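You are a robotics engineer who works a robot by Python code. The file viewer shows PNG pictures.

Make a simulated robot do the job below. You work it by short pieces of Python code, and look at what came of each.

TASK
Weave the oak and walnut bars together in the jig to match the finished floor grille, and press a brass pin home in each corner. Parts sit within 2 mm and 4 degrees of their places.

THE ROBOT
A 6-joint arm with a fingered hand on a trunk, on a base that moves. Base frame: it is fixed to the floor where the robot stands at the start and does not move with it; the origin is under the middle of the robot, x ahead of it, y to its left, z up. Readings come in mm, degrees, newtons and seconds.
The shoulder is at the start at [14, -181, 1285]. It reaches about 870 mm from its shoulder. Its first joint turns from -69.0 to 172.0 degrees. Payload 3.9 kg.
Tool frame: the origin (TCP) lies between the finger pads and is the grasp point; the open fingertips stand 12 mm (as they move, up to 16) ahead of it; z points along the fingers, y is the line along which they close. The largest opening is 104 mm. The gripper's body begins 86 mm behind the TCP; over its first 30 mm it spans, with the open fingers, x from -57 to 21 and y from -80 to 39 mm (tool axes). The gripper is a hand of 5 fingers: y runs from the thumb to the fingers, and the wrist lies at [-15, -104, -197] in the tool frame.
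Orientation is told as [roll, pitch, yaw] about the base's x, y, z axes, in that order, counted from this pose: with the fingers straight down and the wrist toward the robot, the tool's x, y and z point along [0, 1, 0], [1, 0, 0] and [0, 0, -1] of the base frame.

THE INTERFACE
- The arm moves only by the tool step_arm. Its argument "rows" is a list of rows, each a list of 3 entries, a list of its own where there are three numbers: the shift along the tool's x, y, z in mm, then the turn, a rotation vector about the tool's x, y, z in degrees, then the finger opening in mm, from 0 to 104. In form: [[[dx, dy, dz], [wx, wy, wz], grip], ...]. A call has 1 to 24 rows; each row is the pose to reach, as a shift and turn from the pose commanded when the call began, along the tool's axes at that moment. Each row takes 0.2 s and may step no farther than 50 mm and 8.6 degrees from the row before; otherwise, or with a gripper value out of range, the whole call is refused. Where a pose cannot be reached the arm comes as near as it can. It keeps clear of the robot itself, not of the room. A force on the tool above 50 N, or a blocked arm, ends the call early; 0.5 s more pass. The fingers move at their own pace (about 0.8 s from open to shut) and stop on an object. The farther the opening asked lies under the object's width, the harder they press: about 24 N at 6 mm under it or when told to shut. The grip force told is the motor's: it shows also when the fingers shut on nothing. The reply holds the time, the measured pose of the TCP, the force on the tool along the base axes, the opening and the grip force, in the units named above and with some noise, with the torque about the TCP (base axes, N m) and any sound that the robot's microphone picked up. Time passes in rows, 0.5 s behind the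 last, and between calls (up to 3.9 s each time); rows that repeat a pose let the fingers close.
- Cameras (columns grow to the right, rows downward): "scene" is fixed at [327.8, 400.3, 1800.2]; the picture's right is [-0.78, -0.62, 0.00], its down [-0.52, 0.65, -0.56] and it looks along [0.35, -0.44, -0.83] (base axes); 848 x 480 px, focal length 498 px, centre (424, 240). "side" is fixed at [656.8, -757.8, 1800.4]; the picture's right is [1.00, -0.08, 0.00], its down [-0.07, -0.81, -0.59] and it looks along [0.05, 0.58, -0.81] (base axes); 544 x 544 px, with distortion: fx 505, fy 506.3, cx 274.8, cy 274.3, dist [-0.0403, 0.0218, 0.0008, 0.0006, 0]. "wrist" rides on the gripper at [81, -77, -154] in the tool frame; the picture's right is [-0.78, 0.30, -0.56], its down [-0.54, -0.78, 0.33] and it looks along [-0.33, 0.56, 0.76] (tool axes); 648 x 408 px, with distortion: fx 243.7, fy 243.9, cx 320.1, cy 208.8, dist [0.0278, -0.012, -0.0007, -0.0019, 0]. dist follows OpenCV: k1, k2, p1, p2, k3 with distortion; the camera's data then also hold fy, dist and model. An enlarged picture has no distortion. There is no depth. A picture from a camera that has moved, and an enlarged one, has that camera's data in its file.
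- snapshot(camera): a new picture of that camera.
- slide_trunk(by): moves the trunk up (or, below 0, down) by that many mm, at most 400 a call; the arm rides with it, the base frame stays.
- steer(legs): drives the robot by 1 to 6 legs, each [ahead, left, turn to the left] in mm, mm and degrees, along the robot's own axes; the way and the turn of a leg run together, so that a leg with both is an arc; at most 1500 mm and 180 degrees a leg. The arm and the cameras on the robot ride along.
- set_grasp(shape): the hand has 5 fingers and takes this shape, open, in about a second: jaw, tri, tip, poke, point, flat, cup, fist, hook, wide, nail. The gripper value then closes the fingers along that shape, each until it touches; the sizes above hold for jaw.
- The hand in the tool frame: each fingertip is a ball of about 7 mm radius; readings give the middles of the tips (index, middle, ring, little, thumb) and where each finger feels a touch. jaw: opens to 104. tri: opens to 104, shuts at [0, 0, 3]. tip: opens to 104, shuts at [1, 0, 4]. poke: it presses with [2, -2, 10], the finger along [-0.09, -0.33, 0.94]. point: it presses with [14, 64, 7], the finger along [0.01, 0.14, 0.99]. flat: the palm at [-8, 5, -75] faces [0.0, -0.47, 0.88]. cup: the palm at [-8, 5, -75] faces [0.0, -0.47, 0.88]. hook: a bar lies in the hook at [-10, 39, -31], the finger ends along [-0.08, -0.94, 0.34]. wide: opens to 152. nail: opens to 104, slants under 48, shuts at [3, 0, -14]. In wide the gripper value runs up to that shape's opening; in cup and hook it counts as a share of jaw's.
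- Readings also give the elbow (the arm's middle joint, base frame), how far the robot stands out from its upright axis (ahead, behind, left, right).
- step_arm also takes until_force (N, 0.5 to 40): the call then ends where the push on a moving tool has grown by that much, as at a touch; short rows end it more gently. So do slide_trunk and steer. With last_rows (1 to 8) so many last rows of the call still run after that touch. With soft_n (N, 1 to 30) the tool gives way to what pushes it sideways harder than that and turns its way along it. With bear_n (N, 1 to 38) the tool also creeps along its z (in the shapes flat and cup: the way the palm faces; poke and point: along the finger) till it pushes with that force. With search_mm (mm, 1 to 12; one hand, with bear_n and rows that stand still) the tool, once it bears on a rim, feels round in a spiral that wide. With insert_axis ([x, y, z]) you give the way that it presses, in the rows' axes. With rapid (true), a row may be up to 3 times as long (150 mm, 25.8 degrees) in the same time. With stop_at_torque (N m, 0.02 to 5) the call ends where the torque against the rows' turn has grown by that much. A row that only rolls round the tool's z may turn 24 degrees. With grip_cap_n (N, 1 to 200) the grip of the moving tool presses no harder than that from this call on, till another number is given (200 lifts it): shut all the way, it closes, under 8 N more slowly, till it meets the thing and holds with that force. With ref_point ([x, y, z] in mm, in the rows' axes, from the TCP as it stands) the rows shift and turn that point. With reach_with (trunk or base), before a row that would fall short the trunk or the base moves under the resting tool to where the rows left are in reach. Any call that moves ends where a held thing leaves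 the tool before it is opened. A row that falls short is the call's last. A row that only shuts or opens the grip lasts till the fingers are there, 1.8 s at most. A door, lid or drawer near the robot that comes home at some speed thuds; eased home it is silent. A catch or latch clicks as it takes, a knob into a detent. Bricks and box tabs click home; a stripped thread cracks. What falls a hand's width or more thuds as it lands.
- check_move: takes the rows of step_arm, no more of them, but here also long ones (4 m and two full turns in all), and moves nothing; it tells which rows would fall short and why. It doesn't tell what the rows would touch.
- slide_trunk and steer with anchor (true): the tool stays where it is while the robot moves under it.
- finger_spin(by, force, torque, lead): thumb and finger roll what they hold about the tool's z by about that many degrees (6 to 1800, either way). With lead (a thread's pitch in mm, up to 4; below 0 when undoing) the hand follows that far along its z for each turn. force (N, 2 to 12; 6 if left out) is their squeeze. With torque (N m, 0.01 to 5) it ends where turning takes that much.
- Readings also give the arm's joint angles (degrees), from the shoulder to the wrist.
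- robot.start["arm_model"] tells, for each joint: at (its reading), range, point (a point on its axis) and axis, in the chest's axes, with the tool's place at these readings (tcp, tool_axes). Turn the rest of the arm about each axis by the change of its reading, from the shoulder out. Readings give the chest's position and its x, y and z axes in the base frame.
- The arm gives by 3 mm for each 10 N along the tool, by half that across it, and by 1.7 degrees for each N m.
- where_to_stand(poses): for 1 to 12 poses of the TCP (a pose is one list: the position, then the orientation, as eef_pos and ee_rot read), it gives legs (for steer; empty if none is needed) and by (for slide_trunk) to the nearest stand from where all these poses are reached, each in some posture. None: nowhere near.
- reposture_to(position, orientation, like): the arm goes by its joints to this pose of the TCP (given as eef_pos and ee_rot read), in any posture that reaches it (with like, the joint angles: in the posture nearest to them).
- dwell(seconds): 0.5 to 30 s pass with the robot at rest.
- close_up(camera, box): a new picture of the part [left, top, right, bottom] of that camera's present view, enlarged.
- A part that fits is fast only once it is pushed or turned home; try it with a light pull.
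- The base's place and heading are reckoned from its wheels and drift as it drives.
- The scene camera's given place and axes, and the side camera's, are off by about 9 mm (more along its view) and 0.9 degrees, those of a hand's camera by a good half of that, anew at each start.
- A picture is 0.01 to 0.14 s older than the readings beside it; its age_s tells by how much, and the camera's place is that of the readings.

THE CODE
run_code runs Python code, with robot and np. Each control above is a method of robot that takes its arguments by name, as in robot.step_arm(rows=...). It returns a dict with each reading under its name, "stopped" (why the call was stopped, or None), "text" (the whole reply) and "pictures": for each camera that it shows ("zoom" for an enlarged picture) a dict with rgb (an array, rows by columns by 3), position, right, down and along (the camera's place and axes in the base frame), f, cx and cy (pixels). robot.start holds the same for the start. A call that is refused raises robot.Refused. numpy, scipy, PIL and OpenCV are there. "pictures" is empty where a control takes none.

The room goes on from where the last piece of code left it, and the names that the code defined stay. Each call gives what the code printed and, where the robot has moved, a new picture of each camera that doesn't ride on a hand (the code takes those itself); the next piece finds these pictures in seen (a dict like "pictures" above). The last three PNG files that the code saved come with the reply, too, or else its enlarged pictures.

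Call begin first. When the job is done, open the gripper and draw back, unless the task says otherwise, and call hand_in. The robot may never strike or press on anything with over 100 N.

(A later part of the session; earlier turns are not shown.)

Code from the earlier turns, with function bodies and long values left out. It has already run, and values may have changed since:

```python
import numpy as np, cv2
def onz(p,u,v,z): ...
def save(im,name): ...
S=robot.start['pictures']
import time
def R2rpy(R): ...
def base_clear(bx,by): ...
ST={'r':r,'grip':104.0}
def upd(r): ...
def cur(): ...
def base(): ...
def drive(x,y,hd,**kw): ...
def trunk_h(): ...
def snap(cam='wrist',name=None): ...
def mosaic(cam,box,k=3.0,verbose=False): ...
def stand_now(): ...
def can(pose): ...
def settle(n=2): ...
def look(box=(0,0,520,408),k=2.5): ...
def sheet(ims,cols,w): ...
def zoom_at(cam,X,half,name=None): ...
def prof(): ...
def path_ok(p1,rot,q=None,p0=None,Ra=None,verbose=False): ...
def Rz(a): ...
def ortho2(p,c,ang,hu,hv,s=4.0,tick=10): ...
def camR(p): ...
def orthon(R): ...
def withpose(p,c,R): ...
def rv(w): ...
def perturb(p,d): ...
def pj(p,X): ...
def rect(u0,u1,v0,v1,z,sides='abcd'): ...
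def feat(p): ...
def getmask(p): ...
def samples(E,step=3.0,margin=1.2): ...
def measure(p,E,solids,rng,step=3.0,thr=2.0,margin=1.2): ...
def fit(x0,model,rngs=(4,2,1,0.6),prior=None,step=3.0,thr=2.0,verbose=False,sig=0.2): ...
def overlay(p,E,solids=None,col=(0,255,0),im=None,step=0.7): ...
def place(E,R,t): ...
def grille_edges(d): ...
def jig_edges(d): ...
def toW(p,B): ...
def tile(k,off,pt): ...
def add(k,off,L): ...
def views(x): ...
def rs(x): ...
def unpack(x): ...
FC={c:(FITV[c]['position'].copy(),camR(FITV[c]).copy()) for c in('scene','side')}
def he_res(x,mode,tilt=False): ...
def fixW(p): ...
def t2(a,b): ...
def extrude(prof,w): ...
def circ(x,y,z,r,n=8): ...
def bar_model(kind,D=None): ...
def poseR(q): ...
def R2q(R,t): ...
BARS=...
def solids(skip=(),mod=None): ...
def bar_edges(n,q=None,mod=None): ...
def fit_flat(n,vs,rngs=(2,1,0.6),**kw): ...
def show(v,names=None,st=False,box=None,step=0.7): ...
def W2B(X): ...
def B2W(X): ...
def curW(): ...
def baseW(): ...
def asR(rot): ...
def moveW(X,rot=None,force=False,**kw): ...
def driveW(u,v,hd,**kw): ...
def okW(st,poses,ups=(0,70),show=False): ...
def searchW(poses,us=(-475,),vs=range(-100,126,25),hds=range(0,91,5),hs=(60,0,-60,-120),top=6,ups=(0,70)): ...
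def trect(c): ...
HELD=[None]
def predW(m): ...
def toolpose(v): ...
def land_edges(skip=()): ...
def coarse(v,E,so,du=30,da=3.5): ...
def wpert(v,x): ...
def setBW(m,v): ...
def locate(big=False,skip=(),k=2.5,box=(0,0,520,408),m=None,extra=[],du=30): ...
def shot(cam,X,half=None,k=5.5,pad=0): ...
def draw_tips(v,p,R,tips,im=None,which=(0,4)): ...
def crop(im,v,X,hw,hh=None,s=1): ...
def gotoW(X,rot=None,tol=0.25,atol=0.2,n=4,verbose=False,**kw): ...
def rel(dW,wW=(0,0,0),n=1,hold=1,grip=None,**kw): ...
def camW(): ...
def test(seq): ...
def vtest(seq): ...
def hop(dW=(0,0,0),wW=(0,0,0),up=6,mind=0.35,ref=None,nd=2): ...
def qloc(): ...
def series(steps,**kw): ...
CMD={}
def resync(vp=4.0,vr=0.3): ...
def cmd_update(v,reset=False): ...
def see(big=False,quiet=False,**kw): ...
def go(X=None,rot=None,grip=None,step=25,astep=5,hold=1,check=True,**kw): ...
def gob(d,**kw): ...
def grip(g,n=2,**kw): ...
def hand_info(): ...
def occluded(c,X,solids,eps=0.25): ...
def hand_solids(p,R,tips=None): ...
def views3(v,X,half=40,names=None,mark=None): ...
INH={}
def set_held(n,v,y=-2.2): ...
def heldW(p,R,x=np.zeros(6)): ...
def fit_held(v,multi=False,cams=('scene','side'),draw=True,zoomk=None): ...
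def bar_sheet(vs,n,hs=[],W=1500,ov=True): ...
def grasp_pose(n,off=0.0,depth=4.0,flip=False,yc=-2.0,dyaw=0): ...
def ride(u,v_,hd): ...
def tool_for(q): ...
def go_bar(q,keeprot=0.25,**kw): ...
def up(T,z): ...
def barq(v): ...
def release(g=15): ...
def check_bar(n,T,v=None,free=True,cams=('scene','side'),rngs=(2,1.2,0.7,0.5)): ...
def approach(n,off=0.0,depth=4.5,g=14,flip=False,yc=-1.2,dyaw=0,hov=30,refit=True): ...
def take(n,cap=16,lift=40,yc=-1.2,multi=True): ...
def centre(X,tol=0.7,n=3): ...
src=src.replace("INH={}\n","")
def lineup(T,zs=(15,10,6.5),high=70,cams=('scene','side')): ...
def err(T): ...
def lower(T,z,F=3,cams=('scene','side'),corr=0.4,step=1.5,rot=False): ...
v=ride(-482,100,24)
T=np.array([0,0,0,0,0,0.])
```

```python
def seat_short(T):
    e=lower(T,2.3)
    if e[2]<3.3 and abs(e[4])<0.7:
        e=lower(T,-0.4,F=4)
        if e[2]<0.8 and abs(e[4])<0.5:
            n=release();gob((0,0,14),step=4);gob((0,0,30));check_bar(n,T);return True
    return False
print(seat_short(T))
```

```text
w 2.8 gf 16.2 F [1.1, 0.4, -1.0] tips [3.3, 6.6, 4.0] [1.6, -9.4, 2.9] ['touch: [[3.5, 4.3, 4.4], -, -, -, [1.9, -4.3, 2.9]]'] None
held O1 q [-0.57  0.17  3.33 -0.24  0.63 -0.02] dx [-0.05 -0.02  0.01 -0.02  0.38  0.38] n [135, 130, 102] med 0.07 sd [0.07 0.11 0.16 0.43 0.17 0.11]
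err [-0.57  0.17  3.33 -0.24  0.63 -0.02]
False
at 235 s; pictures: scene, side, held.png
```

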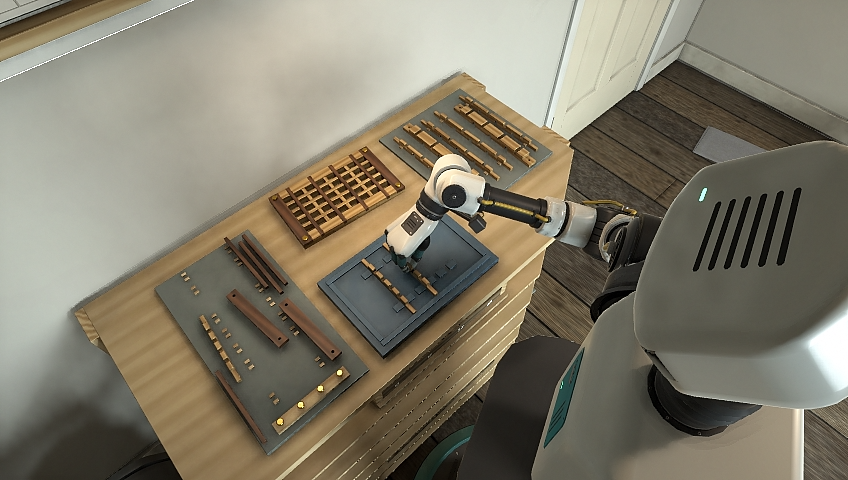

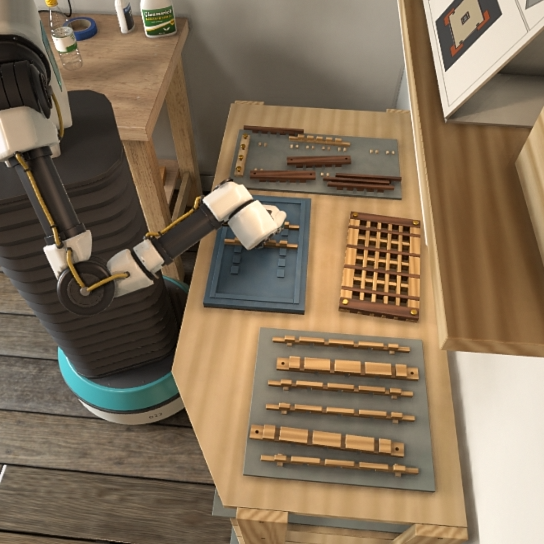

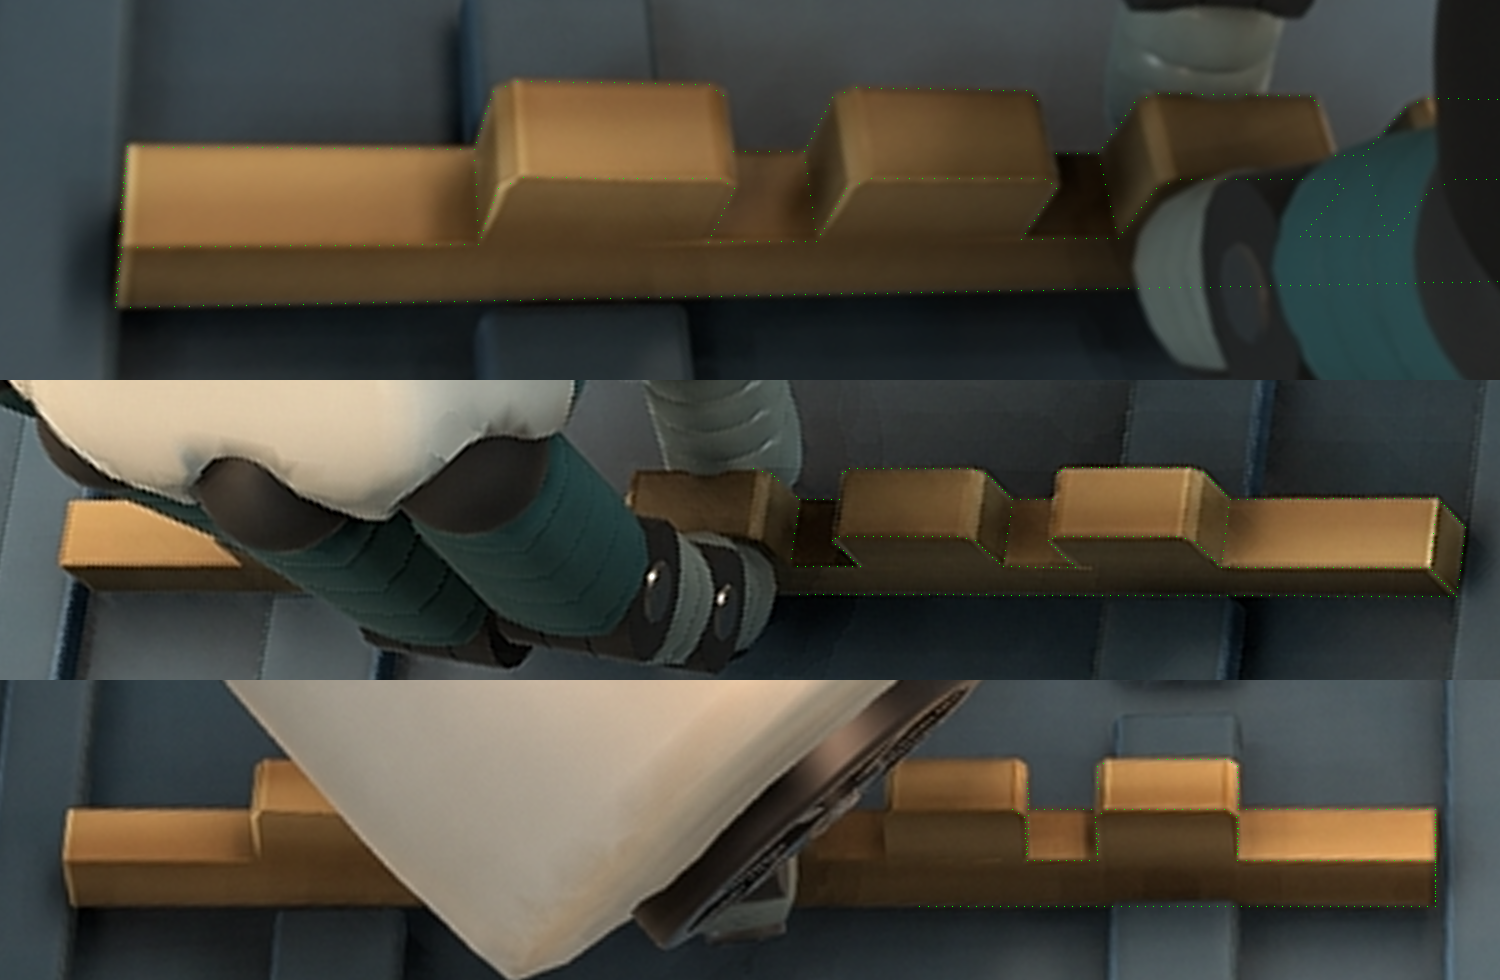

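```python
r=go_bar(up(T,2.3)+[0.7,0,0,0,0,0],until_force=3,keeprot=0.1);v=see(quiet=True);fit_held(v);hand_info()
```

```text
held O1 q [ 0.64  0.32  2.92 -0.26 -0.24  1.4 ] dx [-0.66 -0.39 -0.02 -1.31 -0.19  0.15] n [137, 138, 98] med 0.08 sd [0.08 0.1  0.15 0.42 0.17 0.1 ]
w 2.3 gf 16.6 F [-2.7, 1.0, -0.2] tips [1.2, 7.4, 4.2] [0.3, -10.6, 2.8] ['touch: [[0.7, 2.0, 4.3], -, -, -, [1.6, -4.6, 3.3]]'] None
at 236 s; pictures: scene, side, held.png
```

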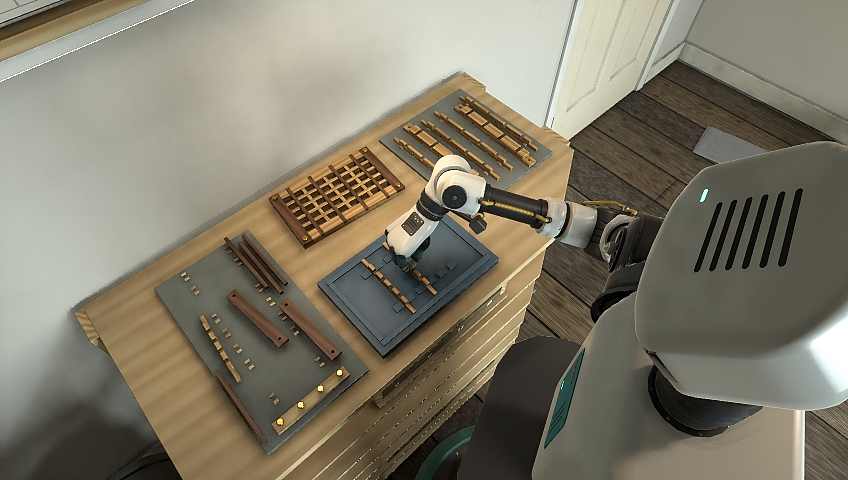

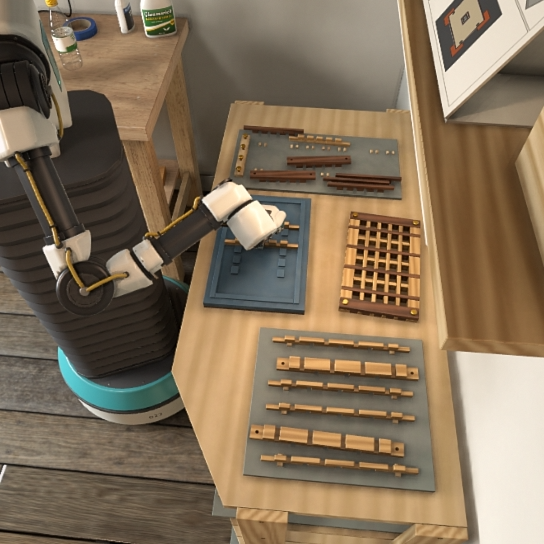

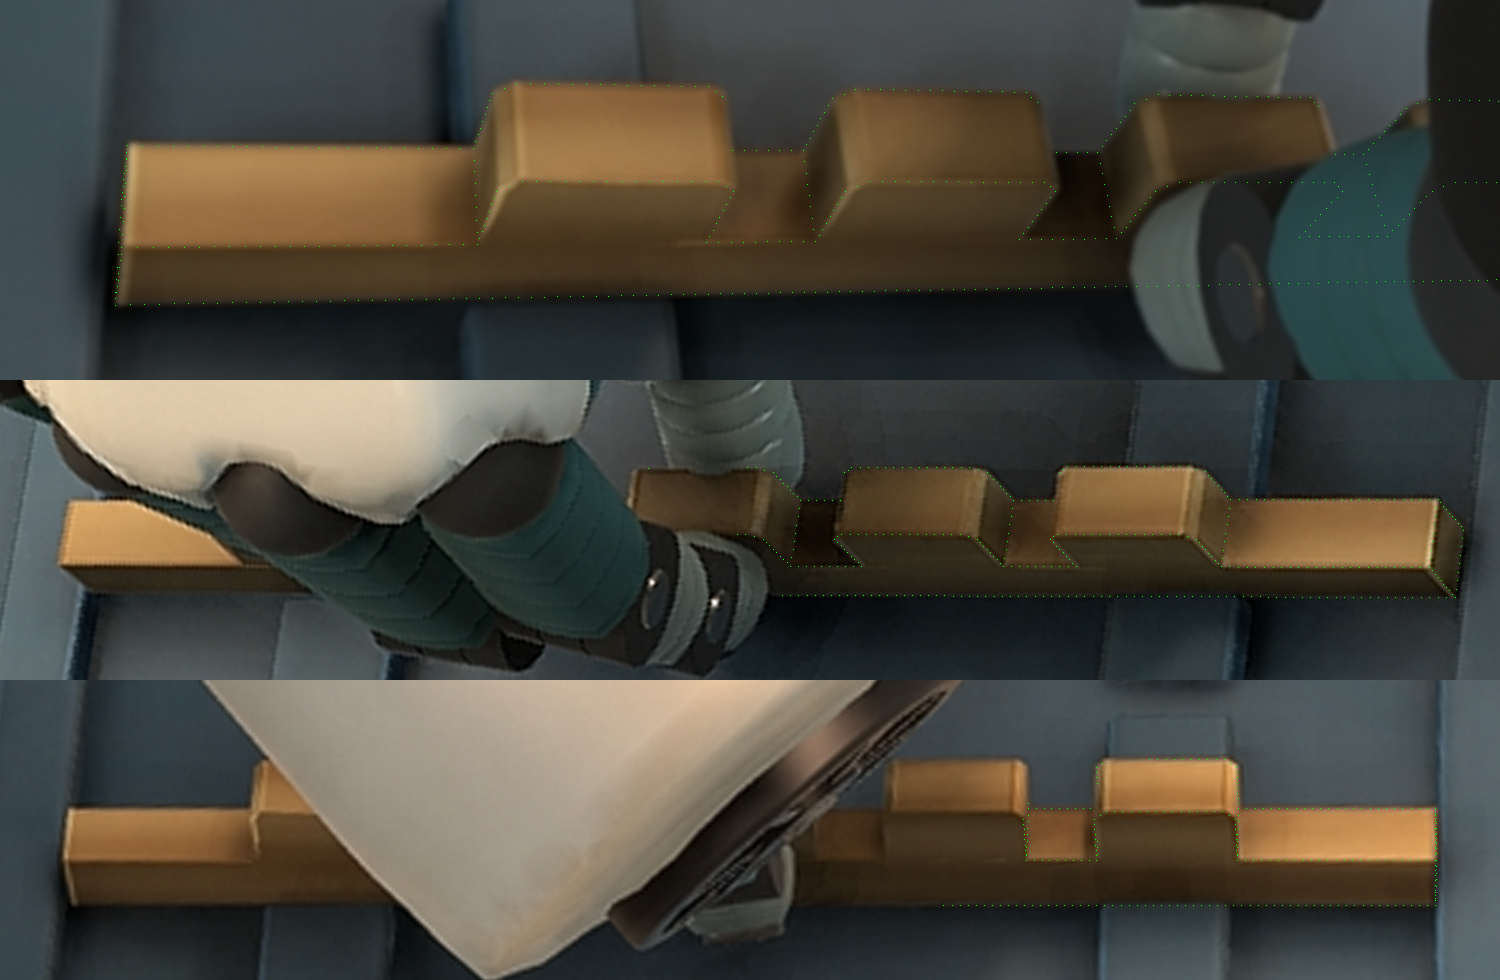

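```python
r=gob((-1.1,-0.3,-3.0),step=1.5,until_force=4);hand_info();v=see(quiet=True);fit_held(v);e=err(T)
if e[2]<0.8 and abs(e[4])<0.5:
    n=release();gob((0,0,14),step=4);gob((0,0,30));check_bar(n,T)
```

```text
w 2.3 gf 16.3 F [0.5, 0.4, 0.9] tips [1.2, 7.4, 4.2] [0.3, -10.6, 2.8] ['touch: [[1.1, 2.8, 4.4], -, -, -, [1.7, -4.6, 3.0]]'] None
held O1 q [ 0.52  0.    0.43 -0.39 -0.    2.34] dx [-0.43 -0.03  0.03 -0.92  0.32  0.16] n [136, 132, 104] med 0.08 sd [0.08 0.1  0.16 0.43 0.17 0.1 ]
w 14.2 gf 0.1 F [-0.3, 0.0, 0.1] tips [0.8, 15.5, 4.6] [0.8, -16.0, 3.0] [] None
bar O1 [ 0.58 -0.16  0.22 -0.12  0.03  0.21] n [145, 177, 190] med 0.07
at 243 s; pictures: scene, side, held.png
```

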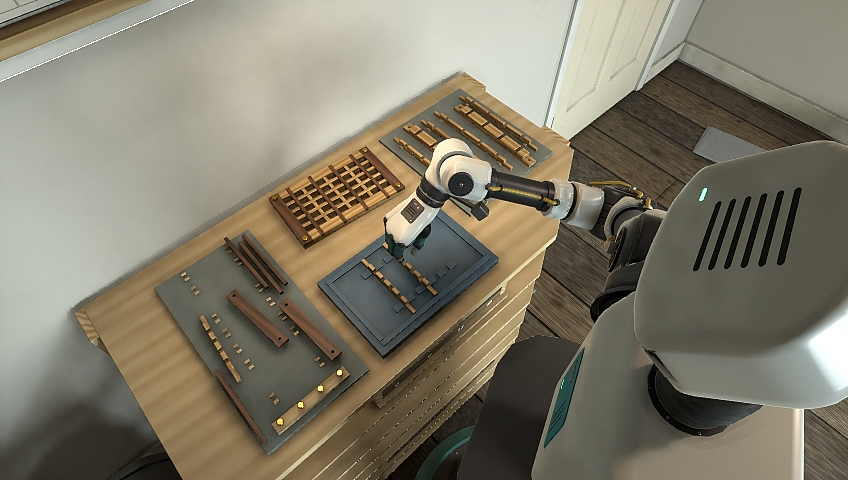

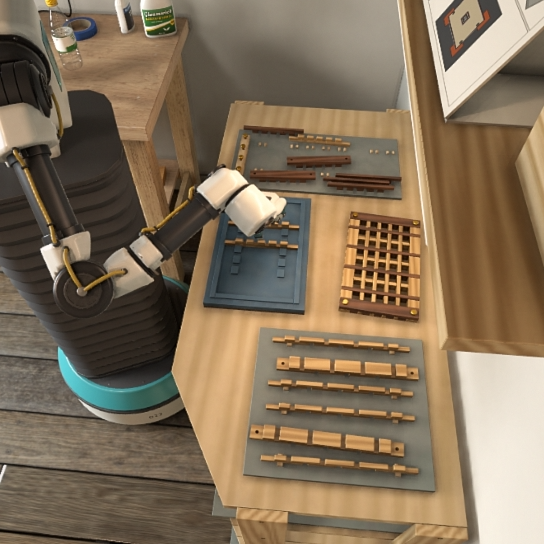

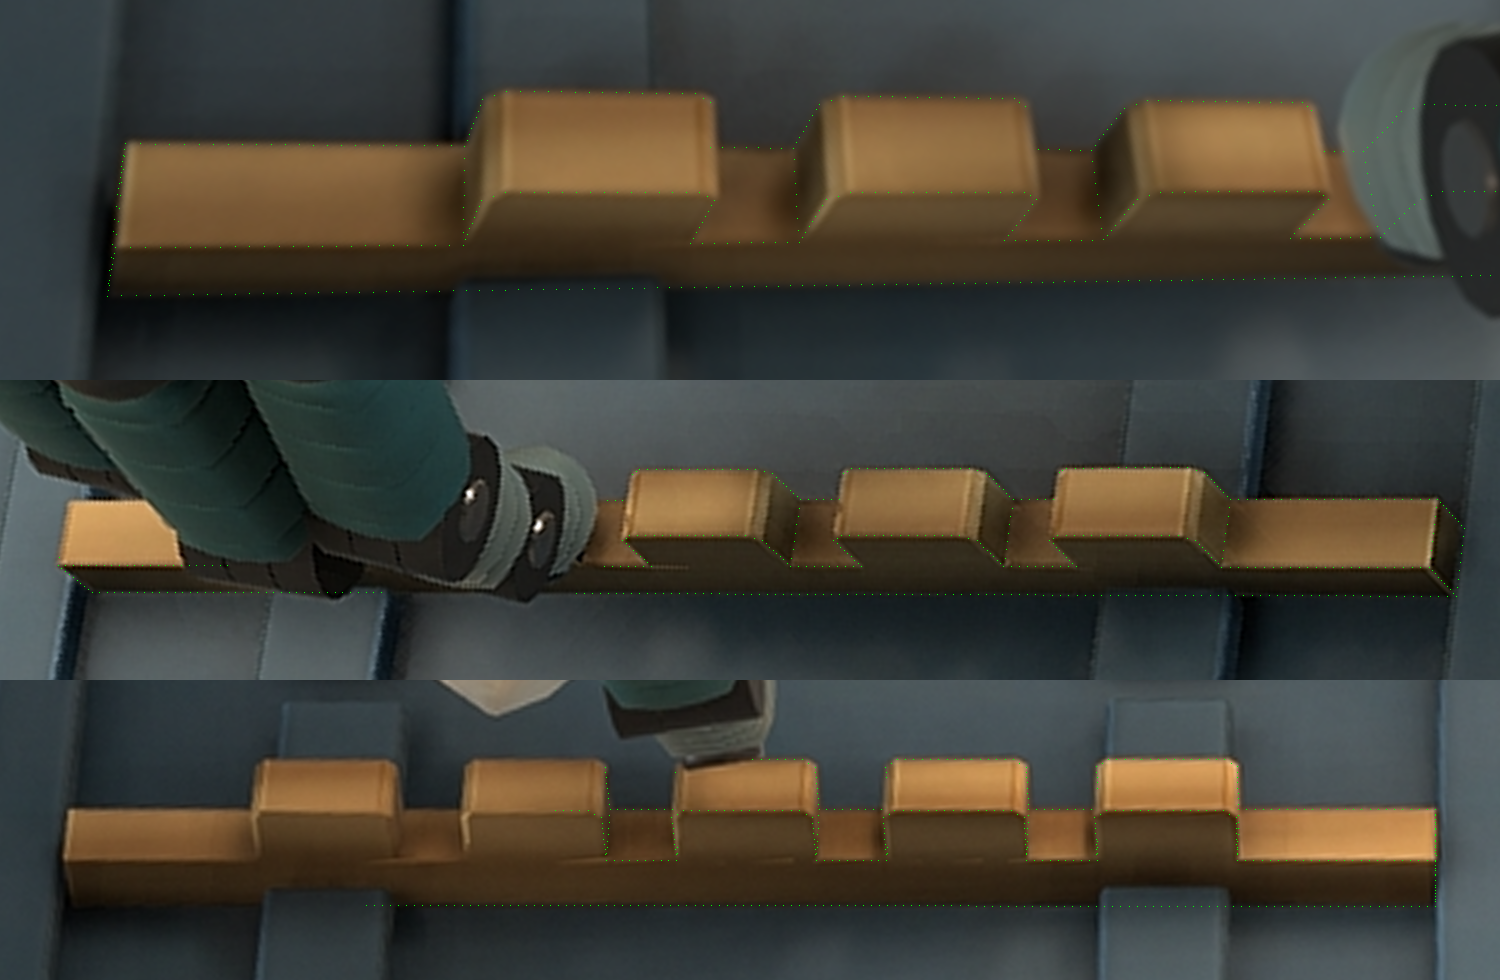

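```python
def take(n,cap=7.5,lift=40,yc=-1.2,multi=True,cams=('scene','side')):
    r=grip(0,n=2,grip_cap_n=cap);hand_info();upd(robot.dwell(seconds=2));hand_info();set_held(n,ST['v'],yc)
    r=gob((0,0,lift),step=6);hand_info();upd(robot.dwell(seconds=2));v=see(quiet=True);fit_held(v,multi=multi,cams=cams);print('in hand',R2q(np.diag([-1,1,-1.])@INH['R'],INH['t']))
go([90,-30,120],[0,0,65]);v=ride(-482,100,66);print(baseW())
v=approach('O2',g=15);centre(ST['X']);take('O2')
```

```text
base [242.0, 158.2, 53.3] None
w 14.2 gf 0.1 F [0.9, 0.0, 0.5] tips [0.8, 15.5, 4.6] [0.8, -16.0, 3.0] [] None
coarse [515.9  -2.    5.  -13. ] second [261.7  -1.5 -20.  -12. ]
tool [ 27.56 382.11 119.47] [ -0.03  -0.08 106.71] shift [-8.78 14.45 -0.27] n 615 med 0.17 tilt [ 0.01 -0.13]
[-479.16   98.49   66.01]
refit [-0.25 -0.8  -0.04  0.78  0.    0.  ] 167 0.14
hover err [-0.45  0.05 15.11]
w 14.2 gf 0.1 F [-0.5, 0.9, -0.2] tips [0.8, 15.5, 4.6] [0.8, -16.0, 3.0] [] None
grasp err [0.11 0.84 0.49] [-0.17  0.   86.16]
centre [0.12 0.78 0.49]
centre [ 0.08 -0.47 -0.38]
w 1.0 gf 7.9 F [-0.2, -0.2, -0.5] tips [0.9, 7.9, 5.3] [-1.4, -9.8, 3.3] ['touch: [[0.8, 3.6, 4.8], -, -, -, [0.4, -3.3, 2.4]]'] None
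w 1.0 gf 7.4 F [-0.8, -0.1, -0.1] tips [0.9, 7.9, 5.3] [-0.3, -10.3, 2.3] ['touch: [[0.1, 3.7, 5.1], -, -, -, [0.8, -3.9, 2.7]]'] None
w 0.4 gf 7.7 F [0.3, 0.3, 0.2] tips [1.7, 7.3, 4.2] [1.4, -11.3, 2.9] ['touch: [[-0.2, 2.6, 4.6], -, -, -, [1.5, -4.5, 3.4]]'] None
held O2 q [121.3  388.99  30.43  -1.34   1.14   1.87] dx [ 0.26 -0.87 -0.53 -1.82  1.21 -2.47] n [137, 160, 152] med 0.15 sd [0.09 0.1  0.14 0.39 0.16 0.11]
in hand [ 1.18 -1.63 16.64  2.47  1.34  1.85]
at 265 s; pictures: scene, side, held.png
```

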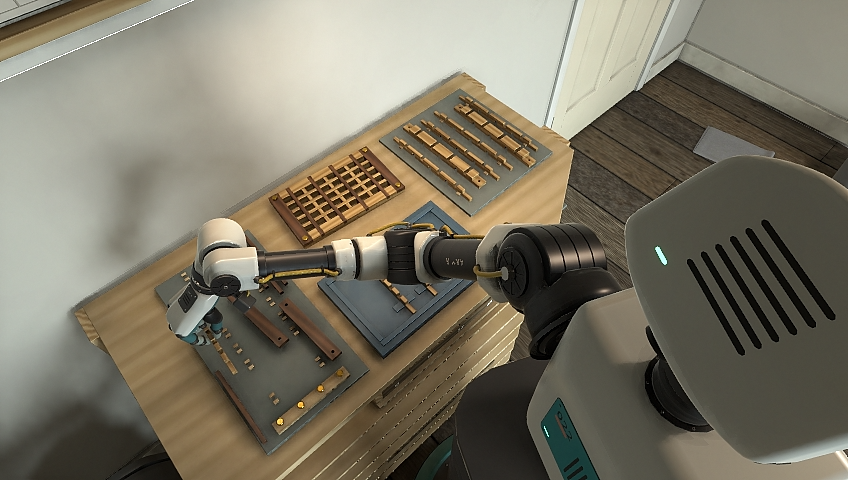

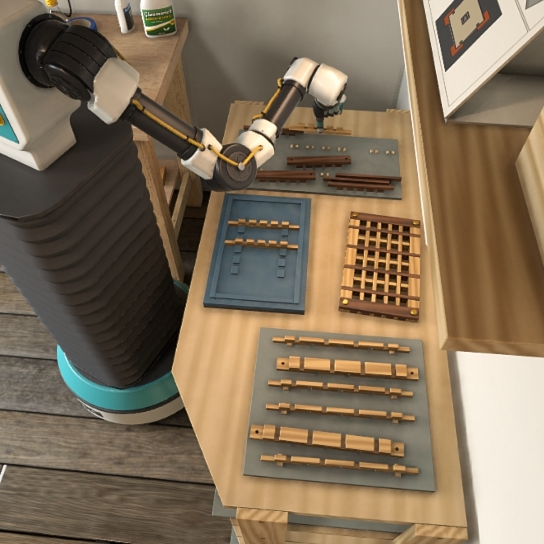

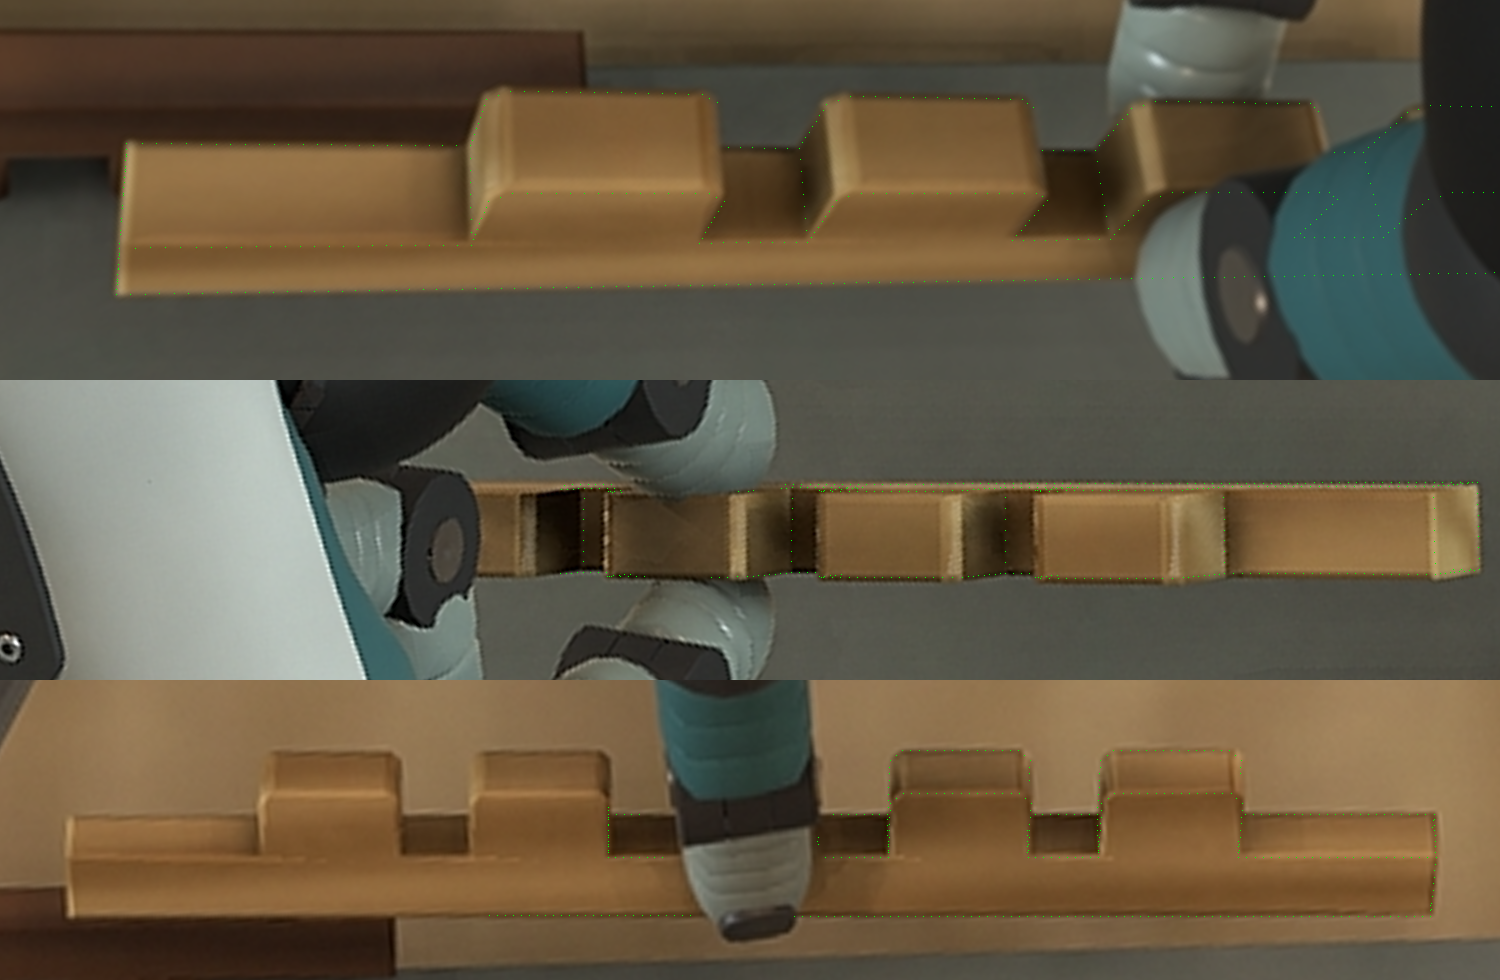

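```python
def seat_short(T):
    e=lower(T,2.3)
    for i in range(4):
        top=e[2]+85*abs(np.sin(np.radians(e[4])))
        if top<3.75: break
        c=R2q(*heldW(CMD['p'],CMD['R']))-T;b=np.zeros(6);b[:2]=-0.4*(e[:2]-c[:2])
        go_bar(up(T,2.2)+b,until_force=3,keeprot=0.3);v=see(quiet=True);fit_held(v);hand_info();e=err(T)
    else: return False
    r=gob((-e[0]*0.8,-e[1]*0.8,-e[2]-0.3),step=1.5,until_force=4);hand_info();v=see(quiet=True);fit_held(v);e=err(T)
    if e[2]<1.0 and abs(e[4])<0.6:
        n=release();gob((0,0,14),step=4);gob((0,0,30));check_bar(n,T);return True
    return False
gob((0,0,70));go([60,380,120],[0,0,100]);v=ride(-482,100,24)
T=np.array([0,-60,0,0,0,0.]);e=lineup(T);print(e)
if np.abs(e[[0,1,3,4]]).max()<1: print(seat_short(T))
```

```text
base [235.4, 157.1, 12.4] None
w 0.3 gf 7.0 F [0.1, -0.1, 0.2] tips [1.3, 6.8, 5.1] [1.2, -9.9, 3.2] ['touch: [[1.5, 3.5, 4.7], -, -, -, [1.3, -4.1, 2.8]]'] None
coarse [681.6   1.8   5.5  14.5] second [370.6   2.  -20.   14. ]
tool [103.15 -60.14 119.78] [ 0.32 -0.06 57.31] shift [ -4.69 -17.25  -1.58] n 2695 med 0.12 tilt [-0.05  0.18]
held O2 q [ -0.24 -58.65  22.21  -1.16  -0.2   -1.71] dx [-0.09  0.85  0.03  1.9   0.02  1.12] n [136, 109, 144] med 0.09 sd [0.07 0.12 0.15 0.44 0.27 0.19]
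held O2 q [  0.07 -61.09  15.05  -0.43  -0.45  -0.61] dx [ 0.07 -0.08 -0.1   0.36 -0.4   0.25] n [137, 135, 116] med 0.07 sd [0.07 0.1  0.16 0.42 0.16 0.11]
held O2 q [  0.07 -60.11  10.69   0.11   0.32   0.08] dx [ 0.01  0.04  0.07  0.03  0.01 -0.04] n [135, 136, 104] med 0.07 sd [0.07 0.1  0.16 0.43 0.16 0.11]
held O2 q [  0.11 -59.9    6.13   0.11   0.38  -0.07] dx [-0.03  0.02  0.14  0.13  0.04 -0.01] n [136, 136, 100] med 0.07 sd [0.07 0.1  0.15 0.4  0.16 0.11]
w 0.4 gf 7.7 F [0.4, 0.2, 0.5] tips [1.6, 7.7, 5.1] [1.2, -9.9, 3.2] ['touch: [[1.5, 3.1, 4.9], -, -, -, [1.3, -5.2, 3.1]]'] None
[ 0.11  0.1   6.13  0.11  0.38 -0.07]
w 0.4 gf 7.9 F [-0.6, 0.2, -0.8] tips [1.6, 7.7, 5.1] [1.2, -9.9, 3.2] ['touch: [[0.4, 2.6, 5.7], -, -, -, [1.0, -5.4, 2.7]]'] None
held O2 q [  0.55 -59.43   2.53  -0.02   0.39   0.06] dx [ 0.02  0.02 -0.02 -0.11  0.01  0.14] n [136, 135, 105] med 0.08 sd [0.07 0.1  0.15 0.42 0.16 0.11]
err [ 0.55  0.57  2.53 -0.02  0.39  0.06]
w 0.4 gf 7.6 F [1.0, 0.3, 0.9] tips [1.6, 7.7, 5.1] [1.2, -9.9, 3.2] ['touch: [[1.4, 3.6, 5.2], -, -, -, [1.3, -4.9, 3.3]]'] None
held O2 q [ -0.31 -59.77   0.24   0.11   0.03   0.25] dx [-0.12  0.08 -0.18 -0.21 -0.34 -0.13] n [135, 132, 98] med 0.07 sd [0.08 0.1  0.16 0.43 0.17 0.11]
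w 15.1 gf 0.1 F [0.4, 0.0, 0.5] tips [0.2, 15.2, 3.7] [0.0, -16.4, 2.6] [] None
bar O2 [  0.08 -60.17   0.22   0.19   0.04   0.2 ] n [140, 186, 201] med 0.06
True
at 285 s; pictures: scene, side, held.png
```

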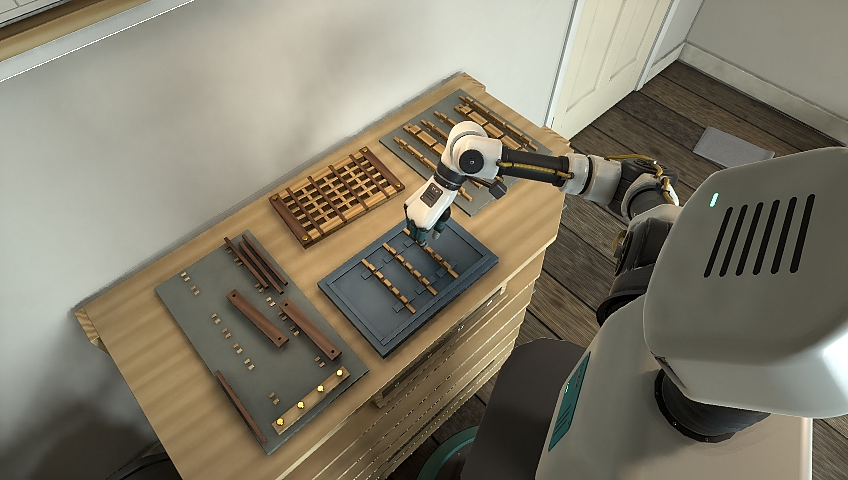

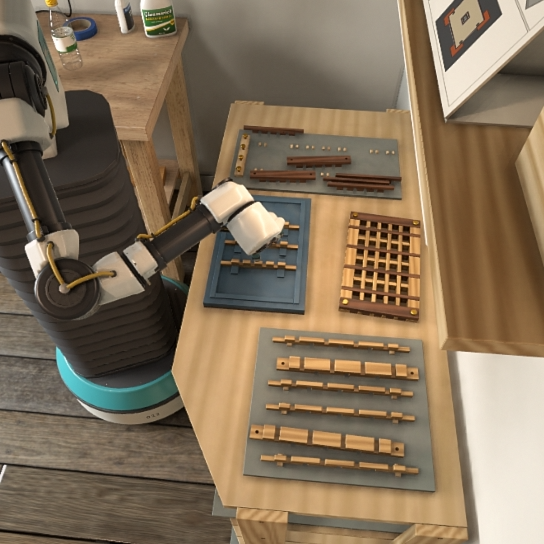

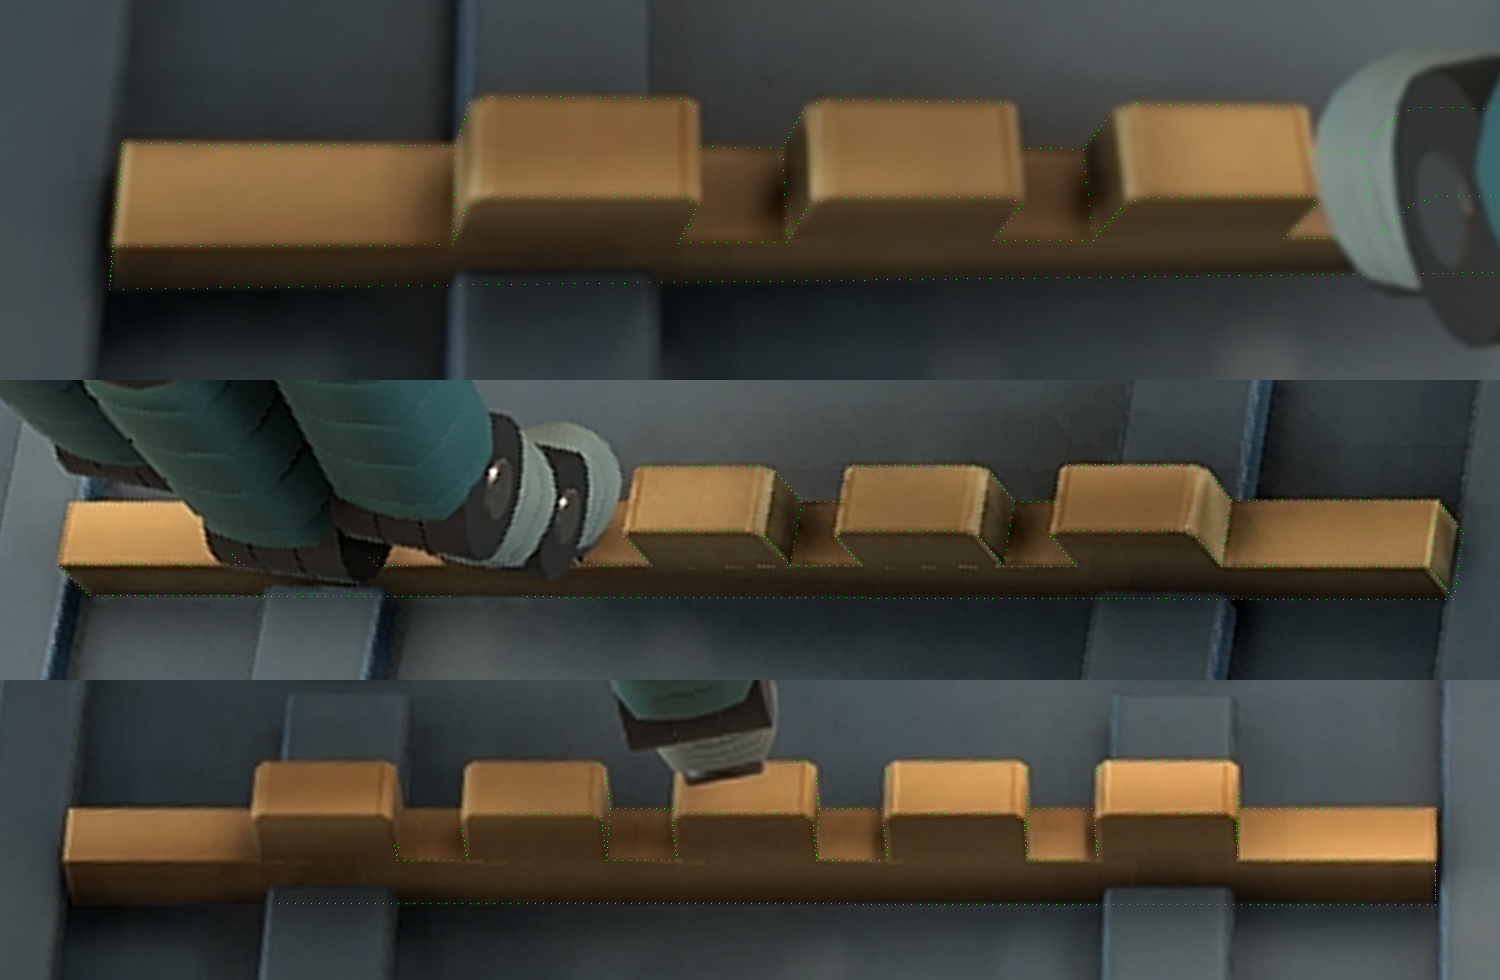

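```python
gob((0,0,60))
longs=['N1','L1','N2','N3','L2','N4']
t0=time.time()
for yaw in(90,-90):
    P=[[BARS[n][1][0],BARS[n][1][1],8,0,0,yaw] for n in('N1','N4')]
    print(yaw,searchW(P,us=(-490,-540),vs=range(-400,51,50),hds=range(0,91,10),hs=(60,20),top=8))
J=[[73,0,18,0,0,0],[-73,0,18,0,0,0]]
print(searchW(J,us=(-490,-540,-600),vs=range(-300,51,50),hds=range(0,91,10),hs=(60,20),top=12))
P=[[BARS[n][1][0],BARS[n][1][1],8,0,0,-90] for n in('N1','N4')]
print(searchW(P+J,us=(-490,-520,-550,-580),vs=range(-250,51,50),hds=range(30,71,5),hs=(60,20),top=8),time.time()-t0)
```

```text
90 [(20.8, -490, -350, 40, 20), (18.8, -490, -400, 50, 60), (16.4, -490, -300, 40, 20), (15.7, -490, -400, 40, 20), (14.7, -490, -350, 50, 60), (13.4, -490, -400, 50, 20), (12.7, -490, -350, 40, 60), (11.9, -490, -300, 50, 60)]
-90 [(11.6, -490, -100, 30, 60), (7.5, -490, -150, 30, 20), (7.0, -490, -200, 40, 60), (6.8, -490, -50, 30, 20), (6.6, -490, -100, 30, 20), (6.3, -540, -150, 50, 60), (5.6, -540, -200, 50, 20), (5.5, -490, -50, 40, 60)]
[(21.9, -600, -250, 60, 60), (21.8, -600, -300, 60, 60), (21.1, -600, -50, 50, 60), (20.1, -600, -150, 50, 60), (19.9, -600, 0, 40, 60), (19.5, -600, 0, 30, 60), (19.4, -600, 50, 40, 60), (19.4, -600, -100, 50, 60), (19.2, -600, 50, 30, 60), (19.2, -600, -200, 60, 60), (19.0, -600, -50, 40, 60), (18.9, -540, -200, 60, 60)]
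[(8.2, -520, -100, 45, 60), (6.8, -550, -150, 50, 20), (6.3, -550, -200, 60, 60), (5.0, -520, -100, 50, 60), (5.0, -520, -250, 55, 60), (4.9, -520, -150, 50, 60), (4.4, -550, -200, 55, 20), (4.3, -490, 0, 35, 20)] 27.631179809570312
at 286 s; pictures: scene, side
```

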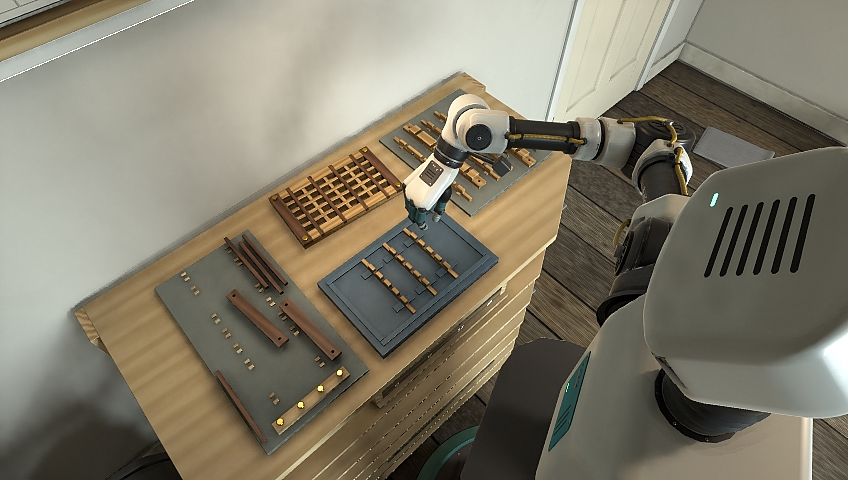

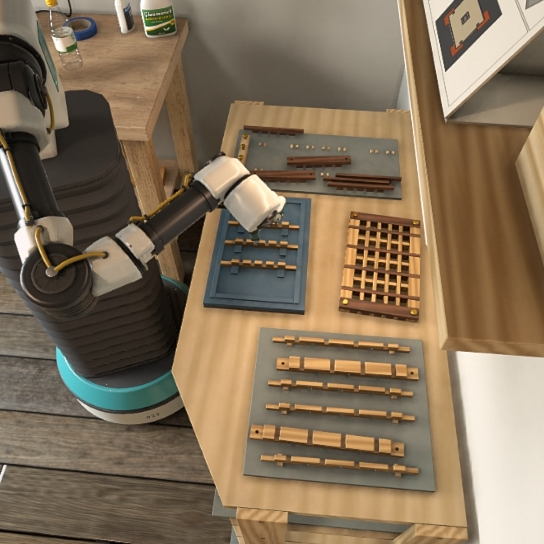

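```python
sW=withpose(S['scene'],*FC['scene'])
print('mat',onz(sW,694,150,-875),onz(sW,760,182,-875),'bin',onz(sW,828,198,-875),'door',onz(sW,570,135,-875))
P=[[BARS[n][1][0],BARS[n][1][1],8,0,0,90] for n in('N1','N4')]
for u,v_ in((-490,-340),(-510,-340),(-490,-280)):
    print(u,v_,[(hd,round(float(okW((u,v_,hd,25),P)))) for hd in range(30,60,5)],[(hd,round(float(okW((u,v_,hd,25),J)))) for hd in range(45,85,5)])
okW((-495,-340,43,25),P,show=True);okW((-495,-340,68,25),J,ups=(0,100),show=True)
```

```text
mat [  -28.59 -1806.7   -875.  ] [ -348.01 -1846.82  -875.  ] bin [ -604.22 -1981.69  -875.  ] door [  451.76 -1444.11  -875.  ]
-490 -340 [(30, -1), (35, 16), (40, 20), (45, 17), (50, 7), (55, -1)] [(45, -1), (50, -1), (55, -1), (60, 3), (65, 8), (70, 14), (75, 9), (80, 5)]
-510 -340 [(30, -1), (35, -1), (40, 10), (45, 15), (50, 13), (55, -1)] [(45, -1), (50, -1), (55, 1), (60, 6), (65, 12), (70, 13), (75, 9), (80, 4)]
-490 -280 [(30, -1), (35, 8), (40, 13), (45, 14), (50, 4), (55, -1)] [(45, -1), (50, -1), (55, -1), (60, 4), (65, 10), (70, 11), (75, 6), (80, 1)]
[ 188. -238.  886.    0.    0.   90.] [ 42.  27.   0.  52.  54. -80. -64.] 0.0 49 [-100. -425. 1110.]
[ 188. -238.  956.    0.    0.   90.] [ 42.  30.   0.  64.  55. -88. -56.] 0.1 62 [ -94. -439. 1116.]
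[ 188. -478.  886.    0.    0.   90.] [ 21.  55.   0.  55.  86. -80. -78.] 0.0 38 [-107. -592. 1143.]
[ 188. -478.  956.    0.    0.   90.] [ 17.  63.   0.  67.  94. -81. -69.] 0.3 40 [-109. -629. 1177.]
[ 73.   0. 896.   0.   0.   0.] [ 26.  10.   0.  76. -24. -85.  64.] 0.0 103 [-206. -261. 1029.]
[ 73.   0. 996.   0.   0.   0.] [ 32.  12.   0.  86. -22. -99.  56.] 0.0 103 [-187. -239. 1050.]
[-73.   0. 896.   0.   0.   0.] [ 16.  -9.   0.  91. -43. -90.  63.] 0.0 108 [-329. -266. 1004.]
[-73.   0. 996.   0.   0.   0.] [  24.  -11.    0.  100.  -46. -103.   52.] 0.0 104 [-321. -226. 1023.]
at 286 s; pictures: none, as the robot has not moved
```

```python
print(okW((-570,-150,52,25),J,ups=(0,100),show=True))
go([70,-40,130],[0,0,60])
def ride(u,v_,hd,via=None):
    if via is not None: r=driveW(via[0],via[1],baseW()[2]);resync()
    r=driveW(u,v_,hd);resync();hand_info();v=see(big=True,du=36);print('baseW',baseW());return v
v=ride(-520,-130,30)
print(CMD['p'],R2rpy(CMD['R']));save(show(v,st=True),'m1')
```

```text
[ 73.   0. 896.   0.   0.   0.] [ 19.  16.   0.  85. -12. -80.  50.] 0.1 103 [-266. -203. 1020.]
[ 73.   0. 996.   0.   0.   0.] [ 26.  19.   0.  95.  -9. -95.  45.] 0.1 92 [-236. -189. 1040.]
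[-73.   0. 896.   0.   0.   0.] [  4.  -2.   0. 108. -30. -87.  47.] 0.0 93 [-394. -203.  982.]
[-73.   0. 996.   0.   0.   0.] [  14.   -2.    0.  118.  -31. -104.   37.] 0.0 79 [-362. -161.  995.]
10.603378386997178
base [154.2, -62.3, 19.0] None
w 15.2 gf 0.0 F [0.2, 0.8, 0.1] tips [0.2, 15.2, 3.7] [0.0, -16.4, 2.6] [] None
coarse [716.5  -0.2  -2.   -3. ] second [389.4   0.  -26.   -4. ]
tool [  49.45 -199.96  129.67] [-0.02  0.06 66.8 ] shift [1.4  2.98 0.04] n 3933 med 0.15 tilt [ 0.12 -0.07]
baseW [-522.84 -132.56   30.  ]
[  49.45 -199.96  129.67] [-0.02  0.06 66.8 ]
at 292 s; pictures: scene, side, m1.png
```

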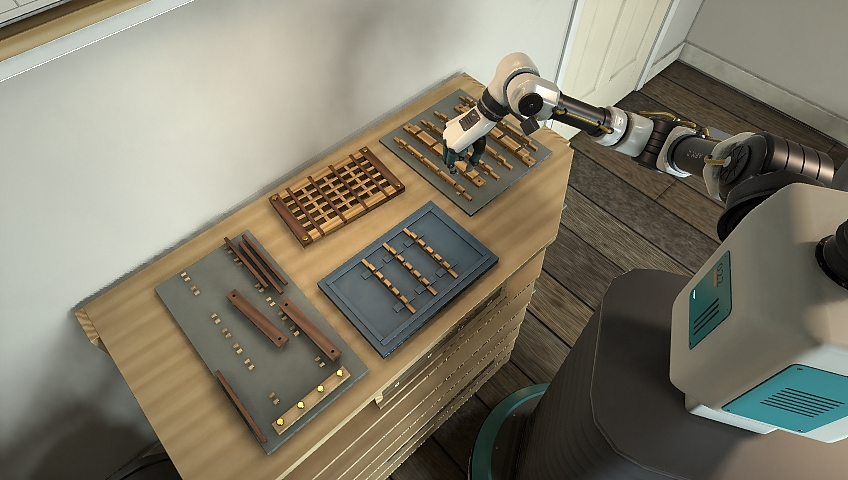

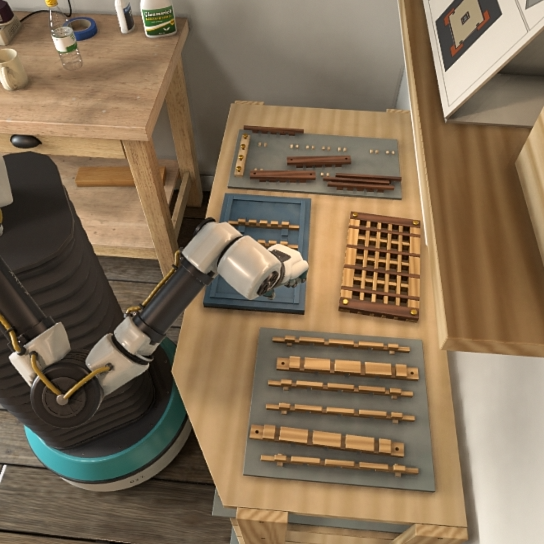

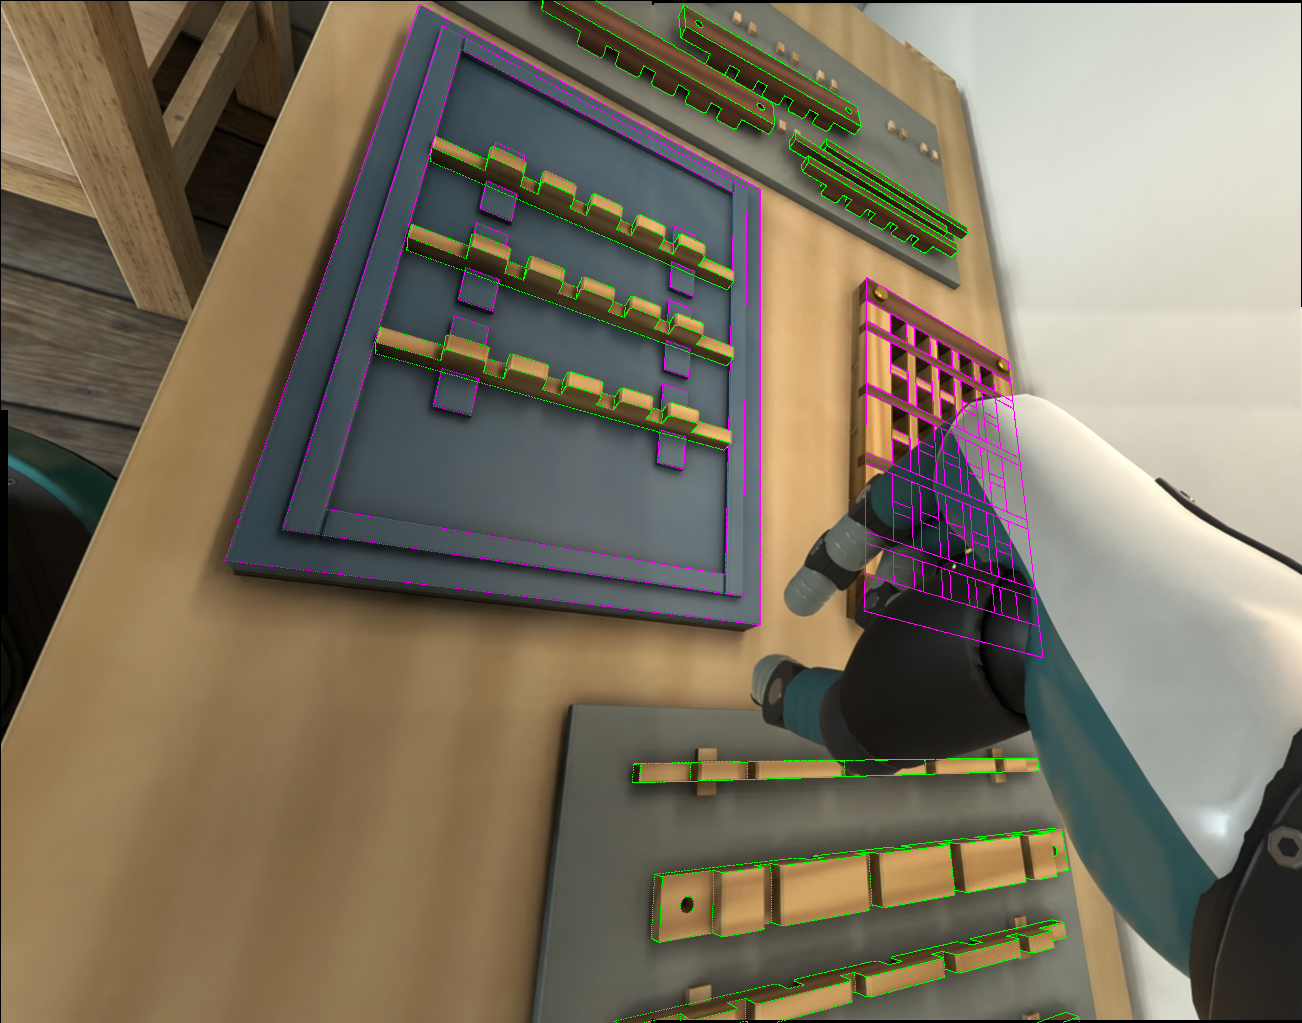

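```python
v=ride(-495,-300,42)
v=approach('L1',off=14,g=31,depth=4.5);centre(ST['X']);save(views3(ST['v'],ST['X']),'m1')
```

```text
base [155.5, -228.4, 30.6] None
w 15.2 gf 0.0 F [-0.2, -0.7, 0.5] tips [0.2, 15.2, 3.7] [0.0, -16.4, 2.6] [] None
coarse [697.4  -0.5   0.5  -6. ] second [384.8  -0.5  26.   -6. ]
tool [  81.32 -248.78  129.8 ] [-0.04  0.08 78.79] shift [-0.5   6.11  1.63] n 3918 med 0.17 tilt [0.03 0.05]
baseW [-489.82 -295.05   42.19]
refit [ 0.05 -0.03  0.05 -0.03  0.    0.  ] 357 0.06
hover err [ 0.1  -0.21 15.09]
w 30.0 gf 0.1 F [-0.7, 0.5, 0.9] tips [-0.2, 22.1, 3.4] [0.5, -22.1, 3.0] [] None
grasp err [ 1.01  0.62 -0.91] [-0.03 -0.   90.08]
centre [-0.47 -0.49  0.16]
at 304 s; pictures: scene, side, m1.png
```

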